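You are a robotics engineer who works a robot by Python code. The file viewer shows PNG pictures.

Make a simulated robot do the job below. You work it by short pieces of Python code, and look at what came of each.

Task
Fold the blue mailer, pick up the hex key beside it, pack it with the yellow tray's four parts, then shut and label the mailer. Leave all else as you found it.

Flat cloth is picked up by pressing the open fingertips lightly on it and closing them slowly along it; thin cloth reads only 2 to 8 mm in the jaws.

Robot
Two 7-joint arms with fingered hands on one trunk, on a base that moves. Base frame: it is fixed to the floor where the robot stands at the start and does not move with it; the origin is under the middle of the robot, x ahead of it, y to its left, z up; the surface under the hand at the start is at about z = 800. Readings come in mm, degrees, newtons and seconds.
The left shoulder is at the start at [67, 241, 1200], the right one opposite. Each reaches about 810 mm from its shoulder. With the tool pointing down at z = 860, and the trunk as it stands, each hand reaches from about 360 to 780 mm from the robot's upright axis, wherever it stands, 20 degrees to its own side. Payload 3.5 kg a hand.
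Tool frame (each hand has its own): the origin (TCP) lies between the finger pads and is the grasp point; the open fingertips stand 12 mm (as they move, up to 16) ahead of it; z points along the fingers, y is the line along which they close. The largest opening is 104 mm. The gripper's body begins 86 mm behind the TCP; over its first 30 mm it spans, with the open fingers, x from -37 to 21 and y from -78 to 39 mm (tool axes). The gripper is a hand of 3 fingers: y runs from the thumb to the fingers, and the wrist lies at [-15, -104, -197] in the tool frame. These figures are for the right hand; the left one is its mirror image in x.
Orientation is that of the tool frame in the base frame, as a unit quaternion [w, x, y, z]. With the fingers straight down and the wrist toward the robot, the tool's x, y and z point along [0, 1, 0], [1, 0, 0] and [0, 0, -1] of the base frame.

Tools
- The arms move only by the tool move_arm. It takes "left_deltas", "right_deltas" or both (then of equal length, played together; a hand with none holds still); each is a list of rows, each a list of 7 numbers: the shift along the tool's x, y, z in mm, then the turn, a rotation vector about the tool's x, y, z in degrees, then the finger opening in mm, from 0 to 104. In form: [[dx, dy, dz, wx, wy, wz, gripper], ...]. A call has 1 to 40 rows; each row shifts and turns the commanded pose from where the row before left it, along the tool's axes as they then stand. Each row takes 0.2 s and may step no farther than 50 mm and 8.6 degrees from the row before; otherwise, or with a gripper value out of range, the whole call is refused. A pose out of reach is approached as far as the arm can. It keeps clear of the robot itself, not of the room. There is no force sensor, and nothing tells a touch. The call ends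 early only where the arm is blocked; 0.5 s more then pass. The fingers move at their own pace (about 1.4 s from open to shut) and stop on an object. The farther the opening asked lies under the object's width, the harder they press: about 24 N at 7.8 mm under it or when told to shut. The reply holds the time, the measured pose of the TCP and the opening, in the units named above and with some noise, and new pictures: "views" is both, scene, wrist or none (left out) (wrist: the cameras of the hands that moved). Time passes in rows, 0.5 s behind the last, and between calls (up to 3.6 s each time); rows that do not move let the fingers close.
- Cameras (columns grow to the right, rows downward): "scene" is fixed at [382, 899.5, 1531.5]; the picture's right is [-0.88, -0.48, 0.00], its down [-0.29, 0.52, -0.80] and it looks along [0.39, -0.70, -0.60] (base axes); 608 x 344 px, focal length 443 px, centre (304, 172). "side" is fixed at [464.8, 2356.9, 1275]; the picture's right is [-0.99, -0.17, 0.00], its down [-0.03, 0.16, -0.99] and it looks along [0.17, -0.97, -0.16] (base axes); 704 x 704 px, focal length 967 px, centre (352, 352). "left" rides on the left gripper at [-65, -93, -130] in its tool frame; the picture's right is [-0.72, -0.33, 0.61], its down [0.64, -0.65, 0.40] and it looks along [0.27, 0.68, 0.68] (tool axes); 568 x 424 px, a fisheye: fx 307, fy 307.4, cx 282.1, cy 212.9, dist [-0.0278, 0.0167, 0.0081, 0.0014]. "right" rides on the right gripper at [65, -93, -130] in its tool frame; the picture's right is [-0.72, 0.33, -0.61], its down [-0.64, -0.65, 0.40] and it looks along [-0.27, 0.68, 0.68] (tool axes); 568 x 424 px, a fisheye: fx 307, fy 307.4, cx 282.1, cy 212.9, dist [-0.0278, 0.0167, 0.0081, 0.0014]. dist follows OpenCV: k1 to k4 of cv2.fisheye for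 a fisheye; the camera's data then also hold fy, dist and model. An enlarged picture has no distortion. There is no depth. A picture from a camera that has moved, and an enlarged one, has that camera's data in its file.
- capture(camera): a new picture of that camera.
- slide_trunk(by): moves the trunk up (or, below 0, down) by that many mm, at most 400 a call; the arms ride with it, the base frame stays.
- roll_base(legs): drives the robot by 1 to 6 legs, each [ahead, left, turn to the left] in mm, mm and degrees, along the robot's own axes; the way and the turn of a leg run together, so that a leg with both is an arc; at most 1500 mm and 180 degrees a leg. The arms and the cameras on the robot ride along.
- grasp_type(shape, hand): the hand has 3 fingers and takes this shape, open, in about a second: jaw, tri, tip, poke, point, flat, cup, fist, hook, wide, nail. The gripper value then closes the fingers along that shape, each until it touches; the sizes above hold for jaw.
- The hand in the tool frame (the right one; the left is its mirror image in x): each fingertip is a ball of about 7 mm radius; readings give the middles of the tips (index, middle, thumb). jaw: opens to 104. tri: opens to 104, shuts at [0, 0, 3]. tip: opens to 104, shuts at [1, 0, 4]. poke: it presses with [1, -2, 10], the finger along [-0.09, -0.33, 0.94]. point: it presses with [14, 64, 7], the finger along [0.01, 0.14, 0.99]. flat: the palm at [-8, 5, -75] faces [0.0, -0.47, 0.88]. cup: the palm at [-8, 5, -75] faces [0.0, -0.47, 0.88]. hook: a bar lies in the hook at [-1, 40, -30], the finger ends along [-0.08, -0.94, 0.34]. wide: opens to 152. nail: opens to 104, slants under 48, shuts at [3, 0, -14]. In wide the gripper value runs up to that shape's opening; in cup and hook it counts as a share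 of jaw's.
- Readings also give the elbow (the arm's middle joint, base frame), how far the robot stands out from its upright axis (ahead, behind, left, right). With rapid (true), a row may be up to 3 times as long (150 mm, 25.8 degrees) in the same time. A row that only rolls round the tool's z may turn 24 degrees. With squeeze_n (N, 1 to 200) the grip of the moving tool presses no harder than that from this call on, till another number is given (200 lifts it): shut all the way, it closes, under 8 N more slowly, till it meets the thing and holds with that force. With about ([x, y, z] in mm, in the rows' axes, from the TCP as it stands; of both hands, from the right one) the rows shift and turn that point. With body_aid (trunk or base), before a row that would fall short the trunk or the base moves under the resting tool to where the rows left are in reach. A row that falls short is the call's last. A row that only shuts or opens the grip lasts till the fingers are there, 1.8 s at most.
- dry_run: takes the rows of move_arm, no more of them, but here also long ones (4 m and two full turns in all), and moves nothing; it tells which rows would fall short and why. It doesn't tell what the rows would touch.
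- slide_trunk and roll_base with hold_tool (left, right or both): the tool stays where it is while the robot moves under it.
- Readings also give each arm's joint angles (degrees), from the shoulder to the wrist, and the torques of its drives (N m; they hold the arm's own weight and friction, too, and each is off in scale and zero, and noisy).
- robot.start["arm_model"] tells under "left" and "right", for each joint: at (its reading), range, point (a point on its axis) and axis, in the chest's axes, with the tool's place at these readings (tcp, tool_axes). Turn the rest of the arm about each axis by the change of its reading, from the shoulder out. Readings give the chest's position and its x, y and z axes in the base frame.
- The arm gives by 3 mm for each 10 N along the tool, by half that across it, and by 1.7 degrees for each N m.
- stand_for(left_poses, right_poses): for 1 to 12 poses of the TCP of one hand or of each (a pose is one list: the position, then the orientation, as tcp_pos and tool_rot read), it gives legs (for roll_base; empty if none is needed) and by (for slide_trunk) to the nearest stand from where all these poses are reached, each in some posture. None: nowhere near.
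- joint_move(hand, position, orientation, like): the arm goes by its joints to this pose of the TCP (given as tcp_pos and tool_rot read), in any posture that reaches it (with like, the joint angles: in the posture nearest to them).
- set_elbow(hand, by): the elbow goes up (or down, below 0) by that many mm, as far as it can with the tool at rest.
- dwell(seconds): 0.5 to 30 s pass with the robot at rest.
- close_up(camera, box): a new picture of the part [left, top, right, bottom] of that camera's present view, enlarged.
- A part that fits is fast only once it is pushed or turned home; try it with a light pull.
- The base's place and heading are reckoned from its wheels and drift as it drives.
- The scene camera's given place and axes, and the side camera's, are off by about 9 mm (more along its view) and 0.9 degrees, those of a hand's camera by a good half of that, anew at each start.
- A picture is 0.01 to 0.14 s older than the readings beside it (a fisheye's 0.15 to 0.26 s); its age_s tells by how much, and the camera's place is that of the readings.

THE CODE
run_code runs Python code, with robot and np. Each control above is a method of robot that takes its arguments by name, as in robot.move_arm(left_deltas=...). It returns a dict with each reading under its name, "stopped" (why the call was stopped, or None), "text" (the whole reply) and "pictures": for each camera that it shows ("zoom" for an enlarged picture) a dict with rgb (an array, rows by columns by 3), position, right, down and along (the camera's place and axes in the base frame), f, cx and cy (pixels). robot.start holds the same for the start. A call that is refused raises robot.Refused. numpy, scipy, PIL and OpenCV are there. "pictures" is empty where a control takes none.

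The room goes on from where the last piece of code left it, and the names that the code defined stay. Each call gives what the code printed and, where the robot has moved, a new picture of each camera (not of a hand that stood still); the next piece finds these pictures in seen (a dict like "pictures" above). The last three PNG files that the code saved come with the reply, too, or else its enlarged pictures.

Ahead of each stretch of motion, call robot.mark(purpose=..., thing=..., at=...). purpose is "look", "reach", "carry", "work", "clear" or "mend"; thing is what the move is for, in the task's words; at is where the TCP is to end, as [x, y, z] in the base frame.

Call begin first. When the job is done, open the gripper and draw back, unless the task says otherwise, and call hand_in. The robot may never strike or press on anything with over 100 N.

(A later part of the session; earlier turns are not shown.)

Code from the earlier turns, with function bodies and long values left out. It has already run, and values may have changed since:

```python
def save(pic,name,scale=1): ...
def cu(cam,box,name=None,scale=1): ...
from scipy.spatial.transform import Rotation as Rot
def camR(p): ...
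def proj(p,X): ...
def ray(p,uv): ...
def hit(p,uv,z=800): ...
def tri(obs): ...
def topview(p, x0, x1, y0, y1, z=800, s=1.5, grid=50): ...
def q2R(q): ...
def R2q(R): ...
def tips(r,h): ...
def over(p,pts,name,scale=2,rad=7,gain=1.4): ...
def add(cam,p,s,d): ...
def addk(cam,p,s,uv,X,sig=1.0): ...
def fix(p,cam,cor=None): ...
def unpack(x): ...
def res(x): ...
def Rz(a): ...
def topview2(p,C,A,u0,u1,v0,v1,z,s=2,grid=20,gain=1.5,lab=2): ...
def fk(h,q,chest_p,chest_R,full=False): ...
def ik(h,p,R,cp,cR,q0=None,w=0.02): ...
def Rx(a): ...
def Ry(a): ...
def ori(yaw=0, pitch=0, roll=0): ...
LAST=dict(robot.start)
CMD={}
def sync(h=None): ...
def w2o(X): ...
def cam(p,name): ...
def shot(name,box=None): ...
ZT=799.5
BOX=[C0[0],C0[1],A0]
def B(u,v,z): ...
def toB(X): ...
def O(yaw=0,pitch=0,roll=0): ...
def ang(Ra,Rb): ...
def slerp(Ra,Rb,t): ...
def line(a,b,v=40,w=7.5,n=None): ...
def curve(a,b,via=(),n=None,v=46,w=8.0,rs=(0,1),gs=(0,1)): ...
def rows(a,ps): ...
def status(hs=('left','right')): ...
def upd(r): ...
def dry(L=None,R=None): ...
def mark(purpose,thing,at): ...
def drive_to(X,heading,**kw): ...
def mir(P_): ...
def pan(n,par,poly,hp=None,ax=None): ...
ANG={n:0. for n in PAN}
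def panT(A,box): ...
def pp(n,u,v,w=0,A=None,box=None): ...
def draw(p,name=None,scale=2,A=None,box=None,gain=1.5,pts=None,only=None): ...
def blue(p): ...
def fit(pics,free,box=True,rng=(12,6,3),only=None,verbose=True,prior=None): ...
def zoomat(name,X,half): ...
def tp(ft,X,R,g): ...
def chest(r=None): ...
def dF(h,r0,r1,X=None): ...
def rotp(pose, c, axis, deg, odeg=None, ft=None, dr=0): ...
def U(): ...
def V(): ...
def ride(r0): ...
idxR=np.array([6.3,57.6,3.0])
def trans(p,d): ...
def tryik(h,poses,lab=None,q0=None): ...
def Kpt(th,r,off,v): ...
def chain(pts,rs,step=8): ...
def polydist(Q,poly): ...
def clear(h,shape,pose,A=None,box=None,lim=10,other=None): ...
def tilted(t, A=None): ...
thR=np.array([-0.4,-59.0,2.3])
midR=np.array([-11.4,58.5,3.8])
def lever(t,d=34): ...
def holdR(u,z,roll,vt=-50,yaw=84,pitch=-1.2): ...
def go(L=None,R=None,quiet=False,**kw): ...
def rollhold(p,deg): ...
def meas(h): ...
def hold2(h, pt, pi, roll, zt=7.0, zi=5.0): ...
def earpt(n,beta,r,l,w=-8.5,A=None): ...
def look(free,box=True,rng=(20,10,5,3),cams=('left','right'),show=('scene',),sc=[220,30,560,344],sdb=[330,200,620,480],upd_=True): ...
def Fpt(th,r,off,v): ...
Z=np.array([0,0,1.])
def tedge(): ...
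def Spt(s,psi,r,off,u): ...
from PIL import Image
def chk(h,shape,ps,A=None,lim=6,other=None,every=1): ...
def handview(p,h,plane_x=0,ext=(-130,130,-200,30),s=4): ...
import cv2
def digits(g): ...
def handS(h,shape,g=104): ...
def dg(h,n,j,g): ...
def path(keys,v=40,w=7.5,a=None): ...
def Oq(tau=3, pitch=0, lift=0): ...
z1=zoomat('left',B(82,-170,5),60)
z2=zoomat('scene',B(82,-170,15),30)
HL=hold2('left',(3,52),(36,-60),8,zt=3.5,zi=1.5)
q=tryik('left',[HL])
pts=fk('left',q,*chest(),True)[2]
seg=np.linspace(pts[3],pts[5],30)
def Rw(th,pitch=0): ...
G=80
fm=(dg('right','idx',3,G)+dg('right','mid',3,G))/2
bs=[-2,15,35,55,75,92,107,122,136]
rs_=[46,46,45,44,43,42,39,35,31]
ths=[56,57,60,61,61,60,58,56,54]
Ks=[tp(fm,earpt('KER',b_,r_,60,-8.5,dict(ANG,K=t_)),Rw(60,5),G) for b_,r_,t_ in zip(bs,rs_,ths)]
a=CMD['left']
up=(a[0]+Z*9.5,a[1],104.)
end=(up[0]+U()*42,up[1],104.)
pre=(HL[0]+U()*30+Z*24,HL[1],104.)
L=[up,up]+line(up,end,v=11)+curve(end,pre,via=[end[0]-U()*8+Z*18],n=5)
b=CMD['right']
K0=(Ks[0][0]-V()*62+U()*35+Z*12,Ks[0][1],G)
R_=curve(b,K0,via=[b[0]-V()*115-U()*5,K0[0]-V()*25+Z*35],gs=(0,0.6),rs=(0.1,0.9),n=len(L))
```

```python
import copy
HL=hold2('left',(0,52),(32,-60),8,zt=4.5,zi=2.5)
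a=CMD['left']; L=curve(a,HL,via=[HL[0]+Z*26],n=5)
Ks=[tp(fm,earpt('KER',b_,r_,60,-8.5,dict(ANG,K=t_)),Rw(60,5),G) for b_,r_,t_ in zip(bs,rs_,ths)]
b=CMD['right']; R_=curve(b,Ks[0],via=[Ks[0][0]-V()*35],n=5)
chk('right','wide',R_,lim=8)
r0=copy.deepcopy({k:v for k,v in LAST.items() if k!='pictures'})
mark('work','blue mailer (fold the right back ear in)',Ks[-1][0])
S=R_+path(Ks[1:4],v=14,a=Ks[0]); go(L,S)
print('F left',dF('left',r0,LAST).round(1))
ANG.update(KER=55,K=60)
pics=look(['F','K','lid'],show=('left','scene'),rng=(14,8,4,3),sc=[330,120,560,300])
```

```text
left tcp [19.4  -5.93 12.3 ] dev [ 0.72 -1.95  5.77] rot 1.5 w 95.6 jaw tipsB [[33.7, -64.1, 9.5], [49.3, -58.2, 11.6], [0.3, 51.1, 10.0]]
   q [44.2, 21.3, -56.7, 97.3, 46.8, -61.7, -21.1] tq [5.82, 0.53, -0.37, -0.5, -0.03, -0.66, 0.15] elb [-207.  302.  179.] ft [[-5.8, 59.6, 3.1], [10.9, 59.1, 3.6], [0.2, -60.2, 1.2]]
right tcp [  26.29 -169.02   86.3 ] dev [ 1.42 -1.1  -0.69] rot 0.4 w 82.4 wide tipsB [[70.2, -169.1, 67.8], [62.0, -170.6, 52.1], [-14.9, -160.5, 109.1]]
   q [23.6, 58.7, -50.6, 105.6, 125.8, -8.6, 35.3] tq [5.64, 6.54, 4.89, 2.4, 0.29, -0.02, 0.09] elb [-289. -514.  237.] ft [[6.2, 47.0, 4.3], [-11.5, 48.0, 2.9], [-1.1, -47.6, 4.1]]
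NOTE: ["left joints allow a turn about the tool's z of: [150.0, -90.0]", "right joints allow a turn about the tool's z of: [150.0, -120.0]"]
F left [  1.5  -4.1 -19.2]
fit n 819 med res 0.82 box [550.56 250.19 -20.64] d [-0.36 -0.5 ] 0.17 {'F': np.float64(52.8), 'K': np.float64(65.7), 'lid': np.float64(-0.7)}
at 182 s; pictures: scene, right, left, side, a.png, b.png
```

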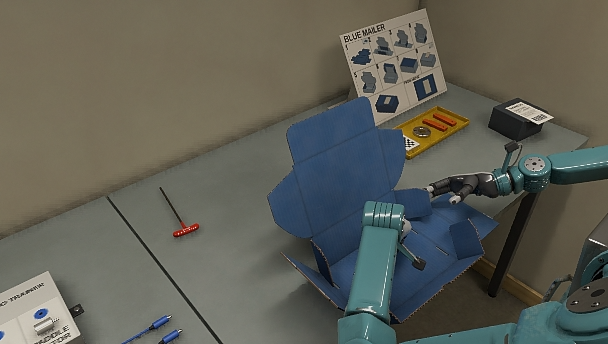

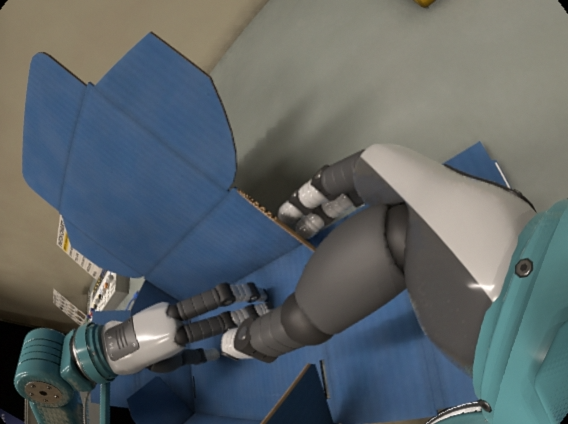

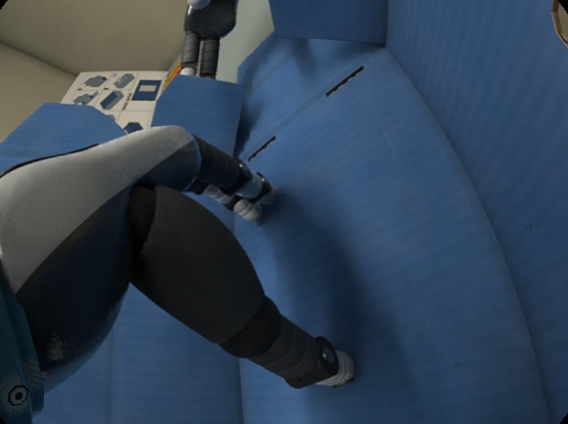

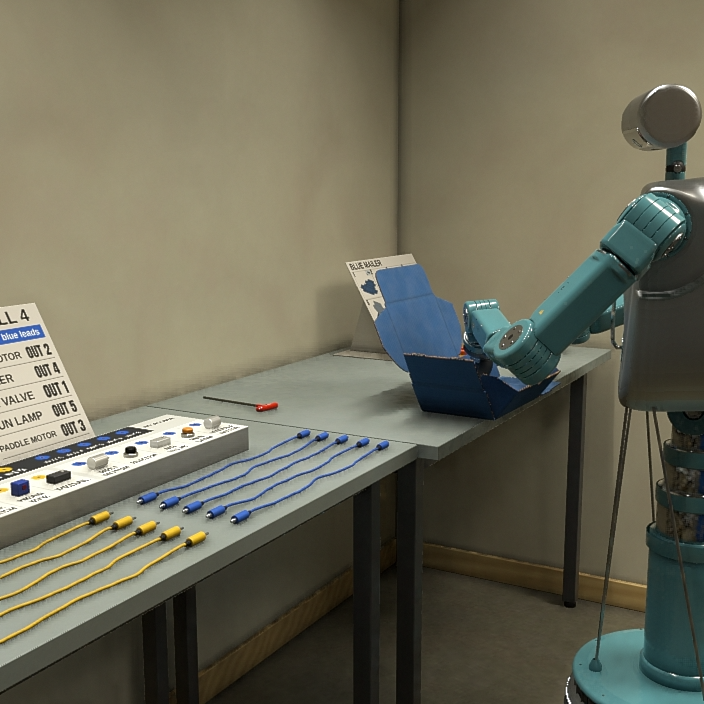

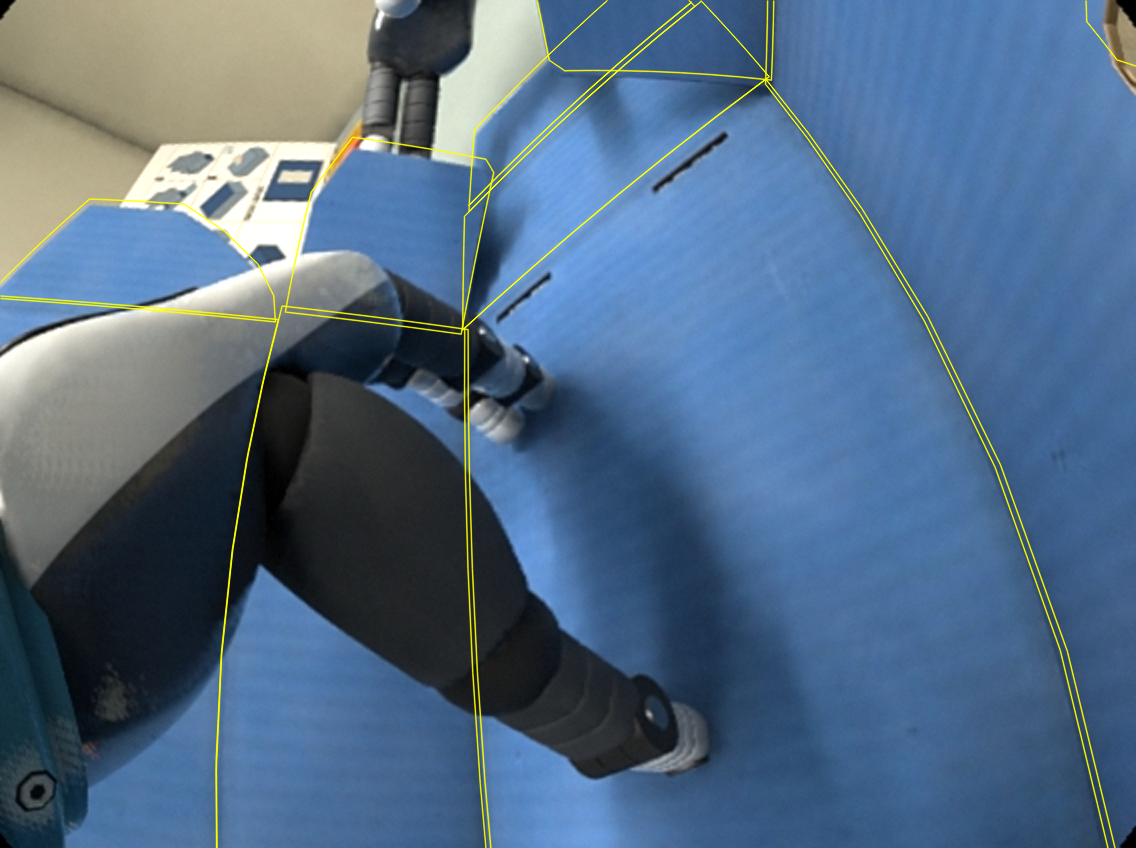

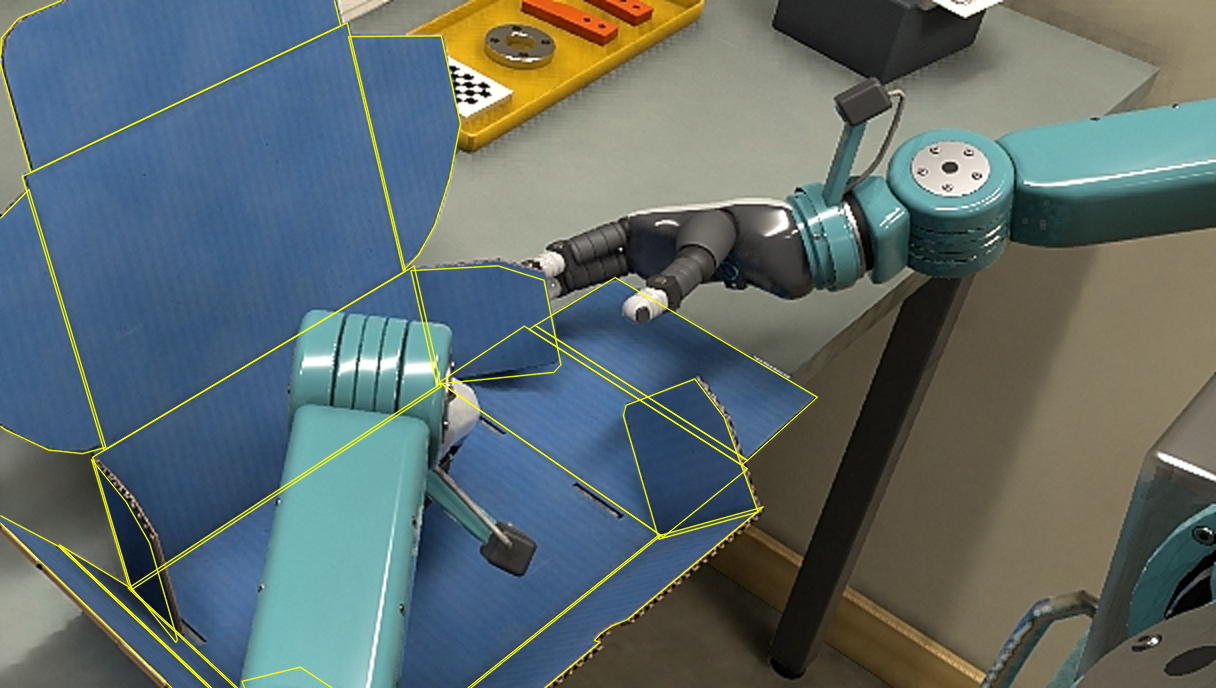

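```python
for b_ in (110,120,130,135): print(b_,clear('left','jaw',meas('left')[:2]+(104,),dict(ANG,K=56,KER=b_),lim=8))
bs2=[72,90,105,119,131]; rs2=[42,41,38,35,32]; th2=[64,62,60,57,55]
Ks2=[tp(fm,earpt('KER',b_,r_,58,-8.5,dict(ANG,K=t_)),Rw(60,5),G) for b_,r_,t_ in zip(bs2,rs2,th2)]
S=path(Ks2,v=16,a=CMD['right'])+[Ks2[-1]]+line(Ks2[-1],Ks2[1],v=22)
top=tp(dg('right','mid',2.2,152),B(84,-152,122),Oq(3,0,4),152)
T=curve(Ks2[1],top,via=[Ks2[1][0]-V()*50+Z*5,Ks2[1][0]-V()*35+Z*50],gs=(0.3,1),rs=(0.1,0.9),n=9)
chk('right','wide',T,dict(ANG,K=57,KER=70),lim=8,other=('left','jaw',[HL]))
dry(None,S+T); go(None,S+T)
ANG.update(KER=68,K=55)
pics=look(['F','K','lid'],show=('left','scene','right'),rng=(14,8,4,3),sc=[330,120,560,300])
```

```text
110 {'mid:base': 1.2, 'mid:table': 4.2, 'idx:base': -0.4, 'idx:table': 2.6, 'thb:base': -1.8, 'thb:table': 1.2}
120 {'mid:base': 1.2, 'mid:table': 4.2, 'idx:base': -0.4, 'idx:table': 2.6, 'thb:base': -1.8, 'thb:table': 1.2}
130 {'mid:base': 1.2, 'mid:KER': 7.6, 'mid:table': 4.2, 'idx:base': -0.4, 'idx:table': 2.6, 'thb:base': -1.8, 'thb:table': 1.2}
135 {'mid:base': 1.2, 'mid:KER': 2.4, 'mid:table': 4.2, 'idx:base': -0.4, 'idx:KER': 7.3, 'idx:table': 2.6, 'thb:base': -1.8, 'thb:table': 1.2}
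right 0 [  10. -145.   92.] {'mid:KER': -4.8, 'idx:KER': -4.9}
right 1 [  10. -156.   96.] {'mid:KER': -3.4, 'idx:KER': -3.8}
right 2 [  10. -163.  103.] {'mid:KER': 2.8, 'idx:KER': 1.9}
right 3 [  10. -166.  112.] {'mid:KER': 5.5, 'idx:KER': 6.8}
right 4 [  10. -164.  121.] {'mid:KER': 3.7}
right 5 [  10. -156.  129.] {'mid:KER': 7.5}
dry 19 rows: every row is in reach
right fingertips at the last pose, as now bent (base frame): [[562.0, 118.0, 937.0], [560.0, 116.0, 921.0], [473.0, 151.0, 938.0]]
right tcp [  11.54 -123.87  136.7 ] dev [ 3.49  0.49 -0.2 ] rot 0.6 w 144.7 wide tipsB [[92.8, -134.9, 138.4], [89.3, -134.0, 119.8], [-69.1, -135.8, 142.8]]
   q [8.8, 43.4, -27.4, 109.4, 117.8, -18.1, 11.1] tq [6.25, 5.71, 3.71, 3.77, 0.27, 0.2, 0.18] elb [-328. -470.  174.] ft [[7.5, 80.8, -11.8], [-11.3, 78.8, -9.8], [-1.0, -80.9, -11.6]]
NOTE: ["right joints allow a turn about the tool's z of: [10.0, -160.0]"]
fit n 793 med res 0.89 box [551.97 249.83 -20.54] d [1.45 0.16] 0.1 {'F': np.float64(52.1), 'K': np.float64(59.5), 'lid': np.float64(-1.3)}
at 189 s; pictures: scene, right, left, side, a.png, b.png, c.png
```

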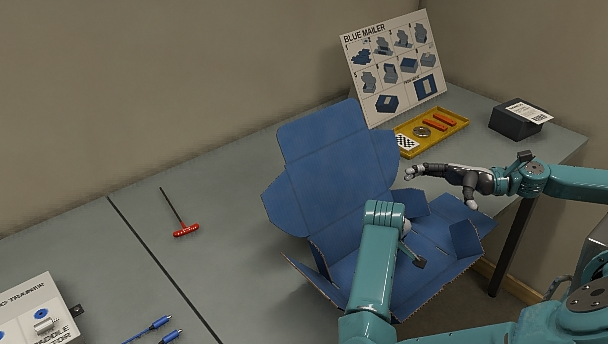

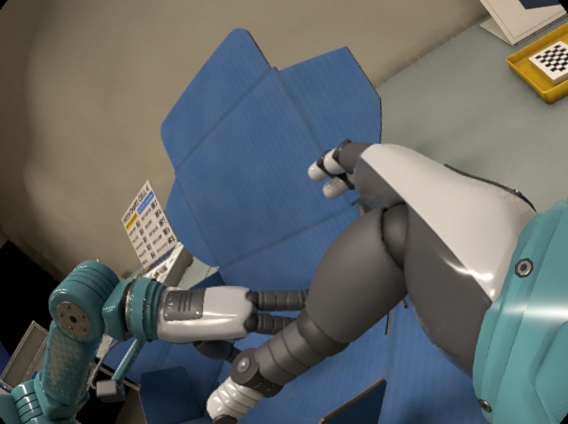

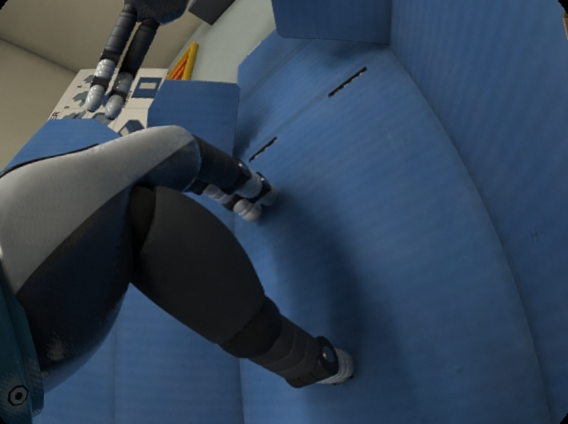

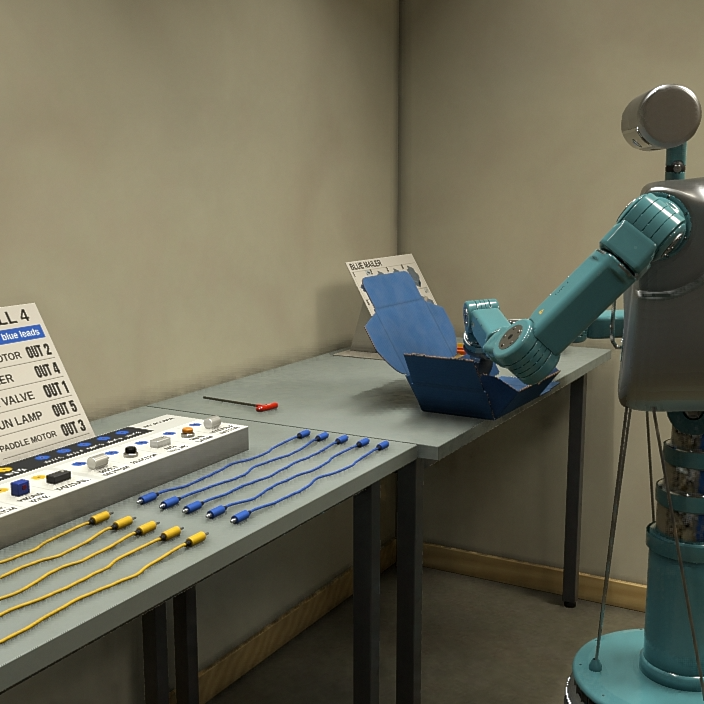

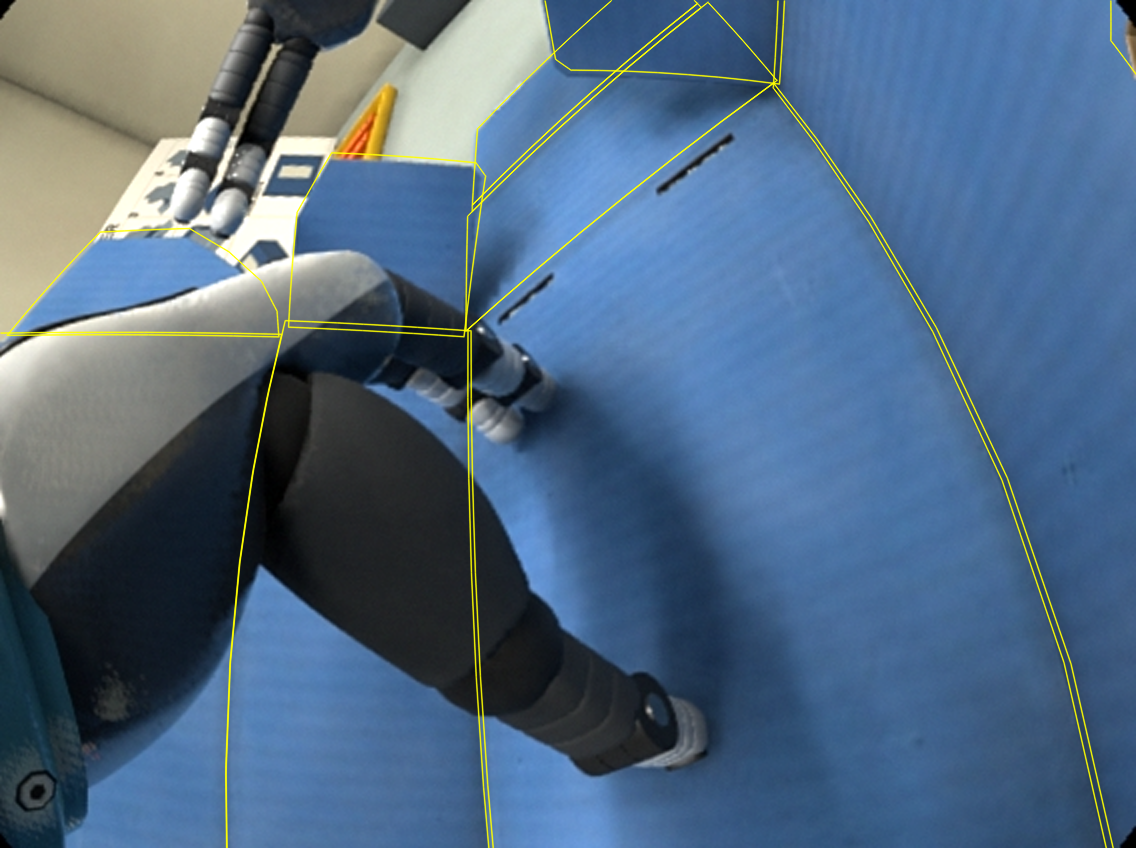

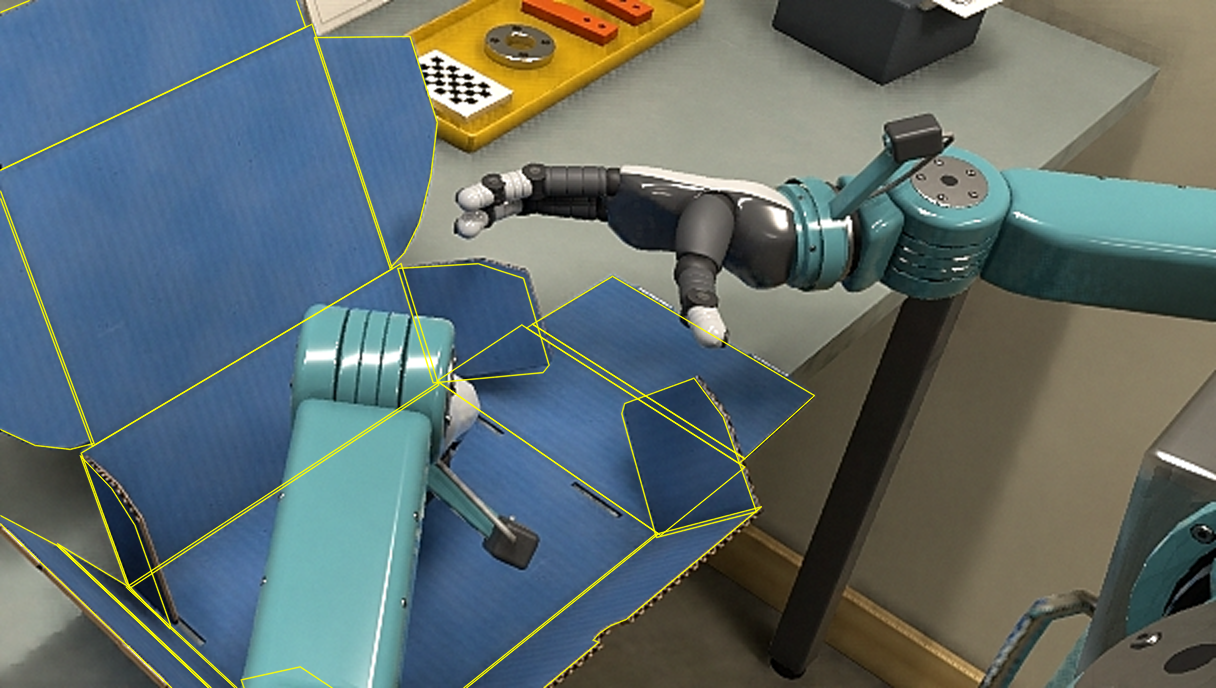

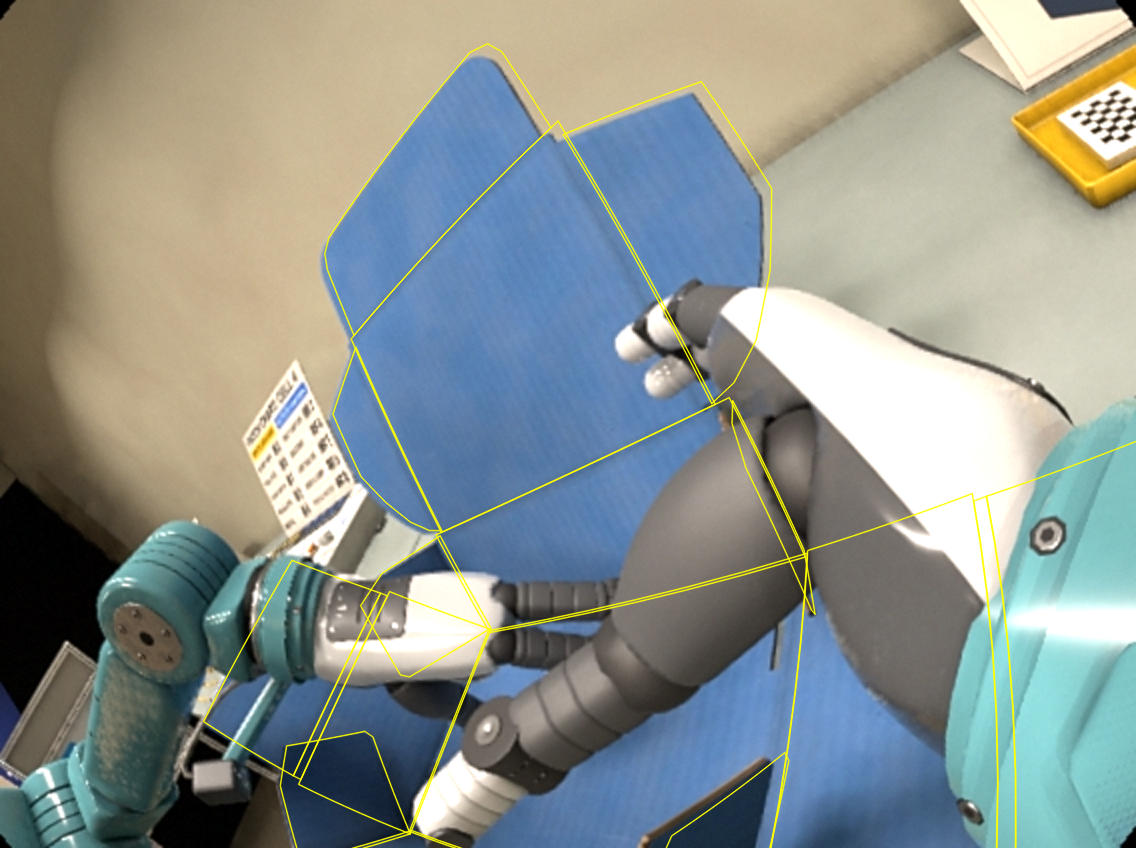

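```python
ANG.update(KER=64,FER=68)
from scipy.optimize import brentq
def two(h,P,Q,jf,jt,zdir,fing='mid',g=None):
    # finger point at P, thumb point toward/at Q; tool z as near zdir as it can be
    f=lambda g: np.linalg.norm(dg(h,fing,jf,g)-dg(h,'thb',jt,g))-np.linalg.norm(P-Q)
    if g is None: g=152. if f(152)<0 else (0. if f(0)>0 else brentq(f,0,152))
    a=dg(h,fing,jf,g); b=dg(h,'thb',jt,g); l=(a-b)/np.linalg.norm(a-b); lz=np.array([0,0,1.]); lz=lz-l*(l@lz); lz/=np.linalg.norm(lz)
    e=(P-Q)/np.linalg.norm(P-Q); wz=zdir-e*(e@zdir); wz/=np.linalg.norm(wz)
    R=np.c_[e,wz,np.cross(e,wz)]@np.c_[l,lz,np.cross(l,lz)].T
    return (P-R@a,R,float(g))
zd=V()*np.cos(np.radians(3))-Z*np.sin(np.radians(3))
def PK(th,l,dep=0,be=64): return earpt('KER',be,81.5-4*l/52+7.5-dep,l,0,dict(ANG,K=th))
def PF(th,l,dep=0,be=68): return earpt('FER',be,80.5-3.5*l/52+9-dep,l,0,dict(ANG,F=th))
P1=[];A1=[]
for th,dep in [(52,-4),(60,0),(67,1),(74,1.5),(80,2),(86,2.5)]:
    P=PK(th,48,dep); Q=P-U()*140; Q=Q+Z*(ZT+118-Q[2])+V()*4
    P1.append(two('right',P,Q,2.3,2,zd,g=152)); A1.append(dict(ANG,K=max(th,59.5)))
P2=[];A2=[]
for th,l,dep in [(50,49,-3),(56,49,1),(62,49,2),(68,48,2),(74,47,2),(80,46,2.5),(86,46,2.5)]:
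    P2.append(two('right',PK(86,48,2.5),PF(th,l,dep),2.3,2,zd)); A2.append(dict(ANG,K=86,F=max(th,52)))
for p,A_ in zip(P1+P2,A1+A2): print(toB(p[0]).round(1),round(p[2]),round(ang(p[1],Oq(0,0,0)),1),toB(p[0]+p[1]@dg('right','thb',2,p[2])).round(),clear('right','wide',p,A_,lim=7,other=('left','jaw',HL)))
dry(None,line(CMD['right'],P1[0],v=20)+P1[1:]+P2)
```

```text
[  27.  -119.   111.5] 152 4.9 [ -38. -144.  118.] {}
[  11.4 -119.   110.8] 152 5.2 [ -53. -144.  118.] {'mid:KER': 0.4}
[  -0.5 -119.   110.3] 152 5.5 [ -65. -144.  118.] {'mid:KER': -0.7}
[ -11.9 -119.   109.4] 152 6.1 [ -77. -144.  118.] {'mid:KER': -1.3}
[ -21.2 -119.   108. ] 152 6.9 [ -86. -144.  118.] {'mid:KER': -1.9}
[ -30.  -119.   106.1] 152 8.2 [ -94. -144.  118.] {'mid:KER': -2.5}
[ -32.2 -119.8   95.7] 152 3.8 [ -97. -145.   98.] {'mid:KER': -2.3, 'thb:FER': -0.9}
[ -29.  -122.5   95.6] 142 4.2 [ -91. -145.   98.] {'mid:KER': -2.3, 'thb:FER': -1.4}
[ -23.  -127.7   96.1] 123 5.0 [ -81. -145.   97.] {'mid:KER': -2.2, 'thb:FER': -2.0}
[ -18.  -132.1   96.2] 106 6.1 [ -72. -145.   96.] {'mid:KER': -2.1, 'thb:FER': -2.0}
[ -12.9 -132.8   95.4] 94 7.1 [ -63. -145.   95.] {'mid:KER': -2.2, 'thb:FER': -2.0}
[  -7.9 -133.1   93.8] 83 8.7 [ -54. -144.   92.] {'mid:KER': -2.2, 'thb:FER': -2.5}
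[  -2.8 -133.6   92. ] 71 11.0 [ -45. -144.   88.] {'mid:KER': -2.3, 'thb:FER': -2.5}
dry 14 rows: every row is in reach
right fingertips at the last pose, as now bent (base frame): [[570.0, 74.0, 907.0], [572.0, 73.0, 890.0], [425.0, 151.0, 882.0]]
at 191 s; pictures: scene, side
```

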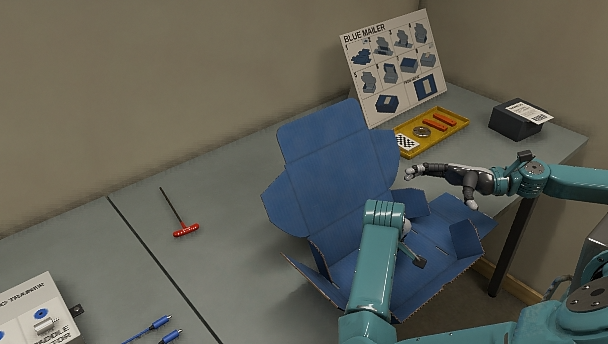

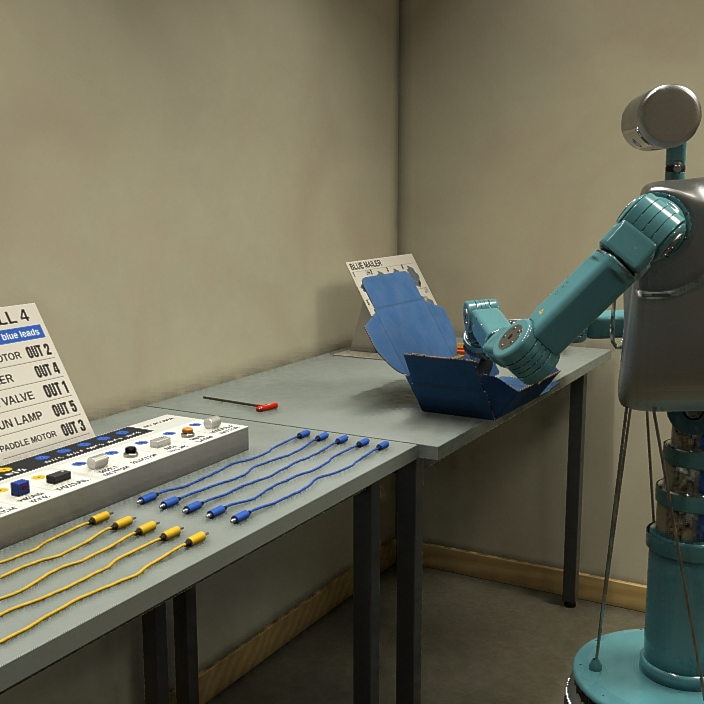

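```python
sync('right'); CMD['right']=(CMD['right'][0],CMD['right'][1],152.)
def snap(): return copy.deepcopy({k:v for k,v in LAST.items() if k!='pictures'})
rq=snap()
mark('work','blue mailer (raise the back wall by its ear)',P1[-1][0])
go(None,line(CMD['right'],P1[0],v=20)+P1[1:])
print('F right',dF('right',rq,LAST).round(1))
ANG.update(K=84)
pics=look(['F','K','lid','SL'],show=('left','scene','right'),rng=(20,10,5,3),sc=[330,120,560,300])
```

```text
right tcp [ -32.48 -118.99  105.3 ] dev [-2.48  0.03 -0.76] rot 0.7 w 151.1 wide tipsB [[50.0, -136.0, 104.2], [47.9, -135.6, 88.0], [-115.9, -129.8, 115.2]]
   q [-1.3, 42.0, -26.0, 113.0, 118.6, -14.0, 5.0] tq [1.84, 5.77, 2.03, 2.31, 0.16, 0.08, 0.33] elb [-372. -463.  168.] ft [[7.3, 82.7, -14.1], [-9.0, 82.4, -12.8], [-0.2, -83.5, -14.2]]
NOTE: ["right joints allow a turn about the tool's z of: [10.0, -170.0]"]
F right [-3.2 -1.8 -4.6]
fit n 763 med res 0.79 box [551.5  249.88 -20.49] d [-0.46 -0.12] 0.05 {'F': np.float64(52.4), 'K': np.float64(85.4), 'lid': np.float64(-0.3), 'SL': np.float64(54.5)}
at 193 s; pictures: scene, right, side, a.png, b.png, c.png
```

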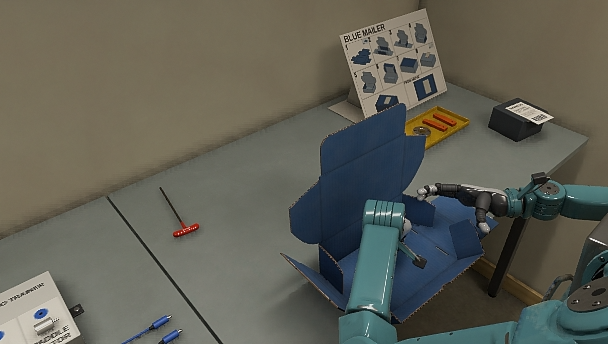

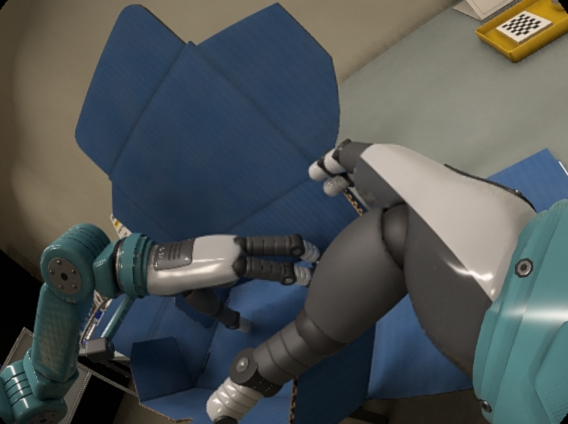

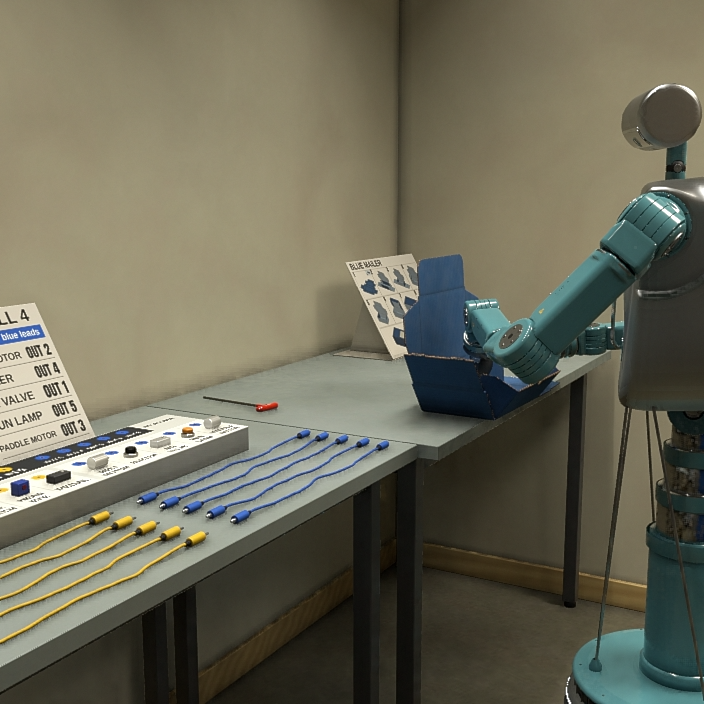

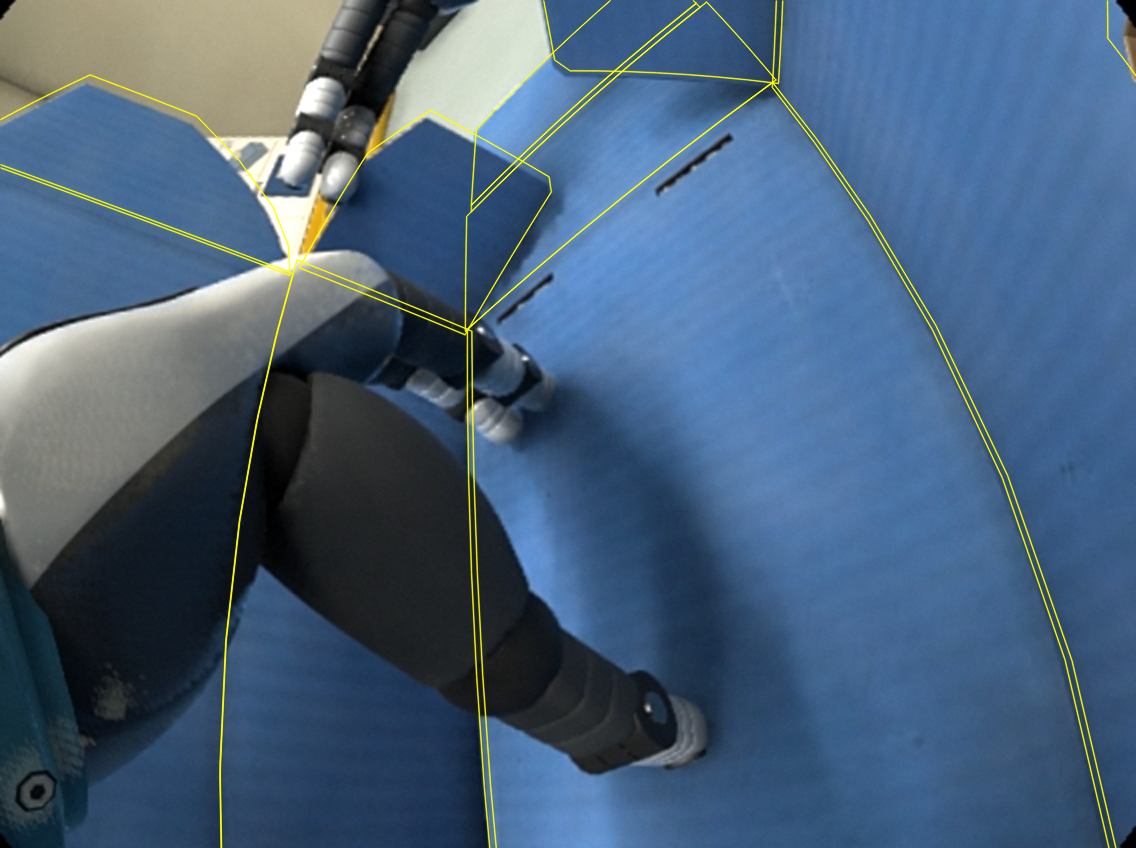

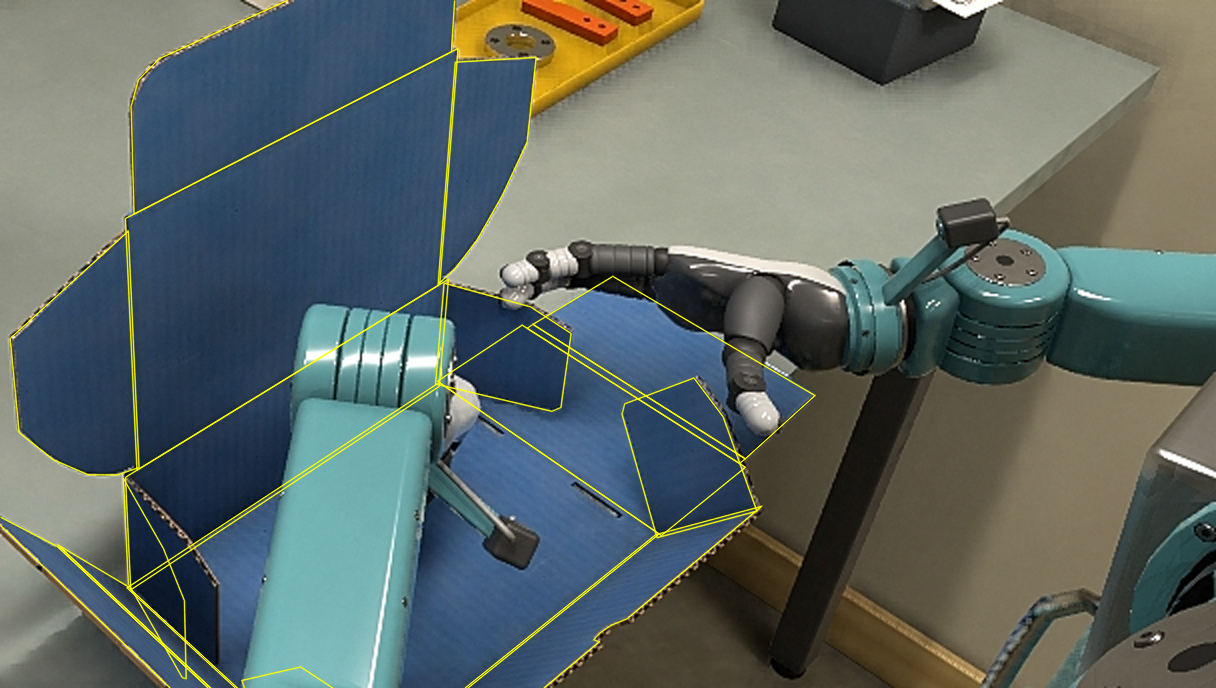

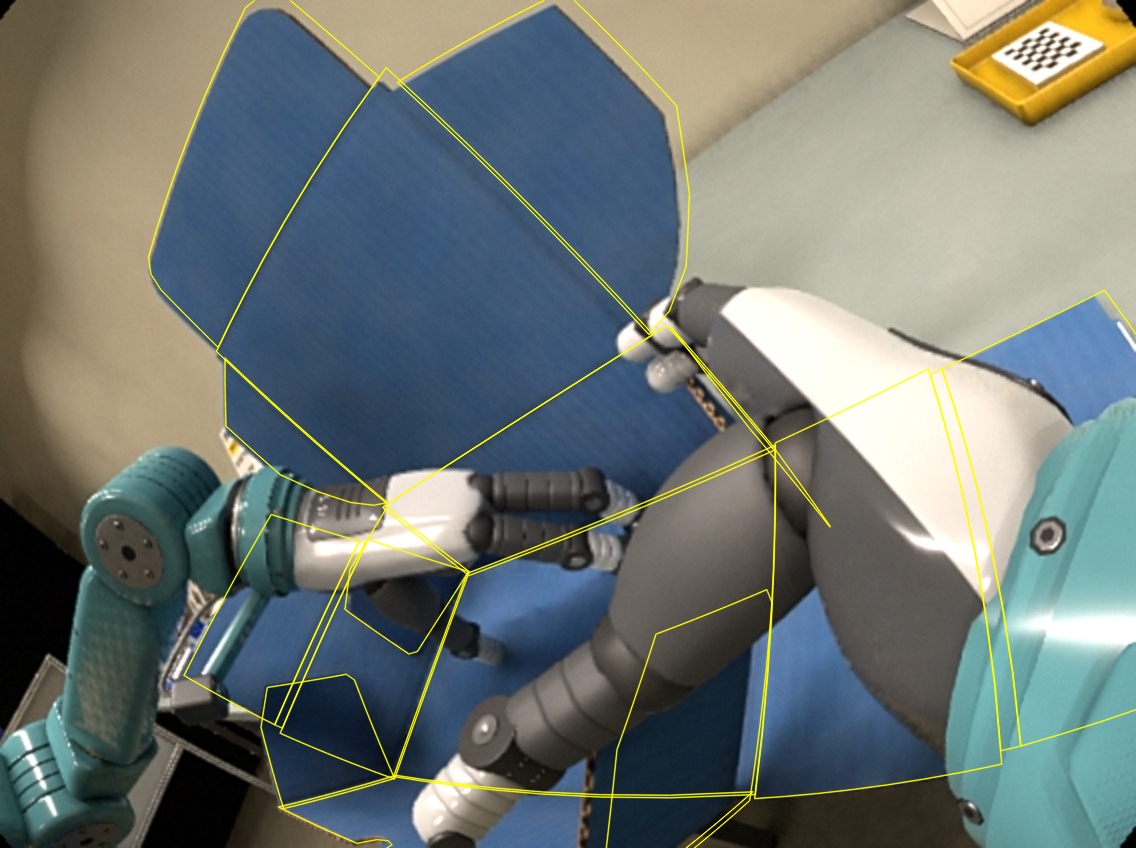

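```python
P2=[]
for th,l,dep in [(50,49,-2),(56,49,1),(62,49,2),(68,48,2),(74,47,2.5),(80,46,3),(86,46,3)]:
    p=two('right',PK(86,48,2.5),PF(th,l,dep),2.3,2,zd); P2.append((p[0]+V()*2.5,p[1],p[2]))
mark('work','blue mailer (raise the front wall by its ear)',P2[-1][0])
go(None,path(P2,v=7,a=CMD['right']))
print('F right',dF('right',rq,LAST).round(1))
ANG.update(F=84,KEL=88,FEL=88)
pics=look(['F','K','lid','SL'],show=('left','scene','right'),rng=(20,10,5,3),sc=[330,120,560,300])
```

```text
right tcp [  -5.26 -131.33   92.7 ] dev [-2.47 -0.28  0.93] rot 0.1 w 83.9 wide tipsB [[34.8, -130.4, 102.7], [47.3, -135.9, 90.2], [-37.5, -121.4, 91.5]]
   q [-5.0, 23.0, -10.8, 102.8, 121.9, -28.7, -20.4] tq [1.79, 3.68, 1.76, 2.53, 0.09, -0.06, 0.0] elb [-400. -386.  123.] ft [[5.3, 40.5, 6.1], [-8.9, 52.0, 3.1], [3.2, -33.2, 5.3]]
NOTE: ["right joints allow a turn about the tool's z of: [20.0, -150.0]"]
F right [-3.   1.9 -4.1]
fit n 834 med res 0.82 box [551.88 250.39 -20.56] d [0.19 0.61] -0.07 {'F': np.float64(85.6), 'K': np.float64(84.1), 'lid': np.float64(0.5), 'SL': np.float64(54.6)}
at 196 s; pictures: scene, right, side, a.png, b.png, c.png
```

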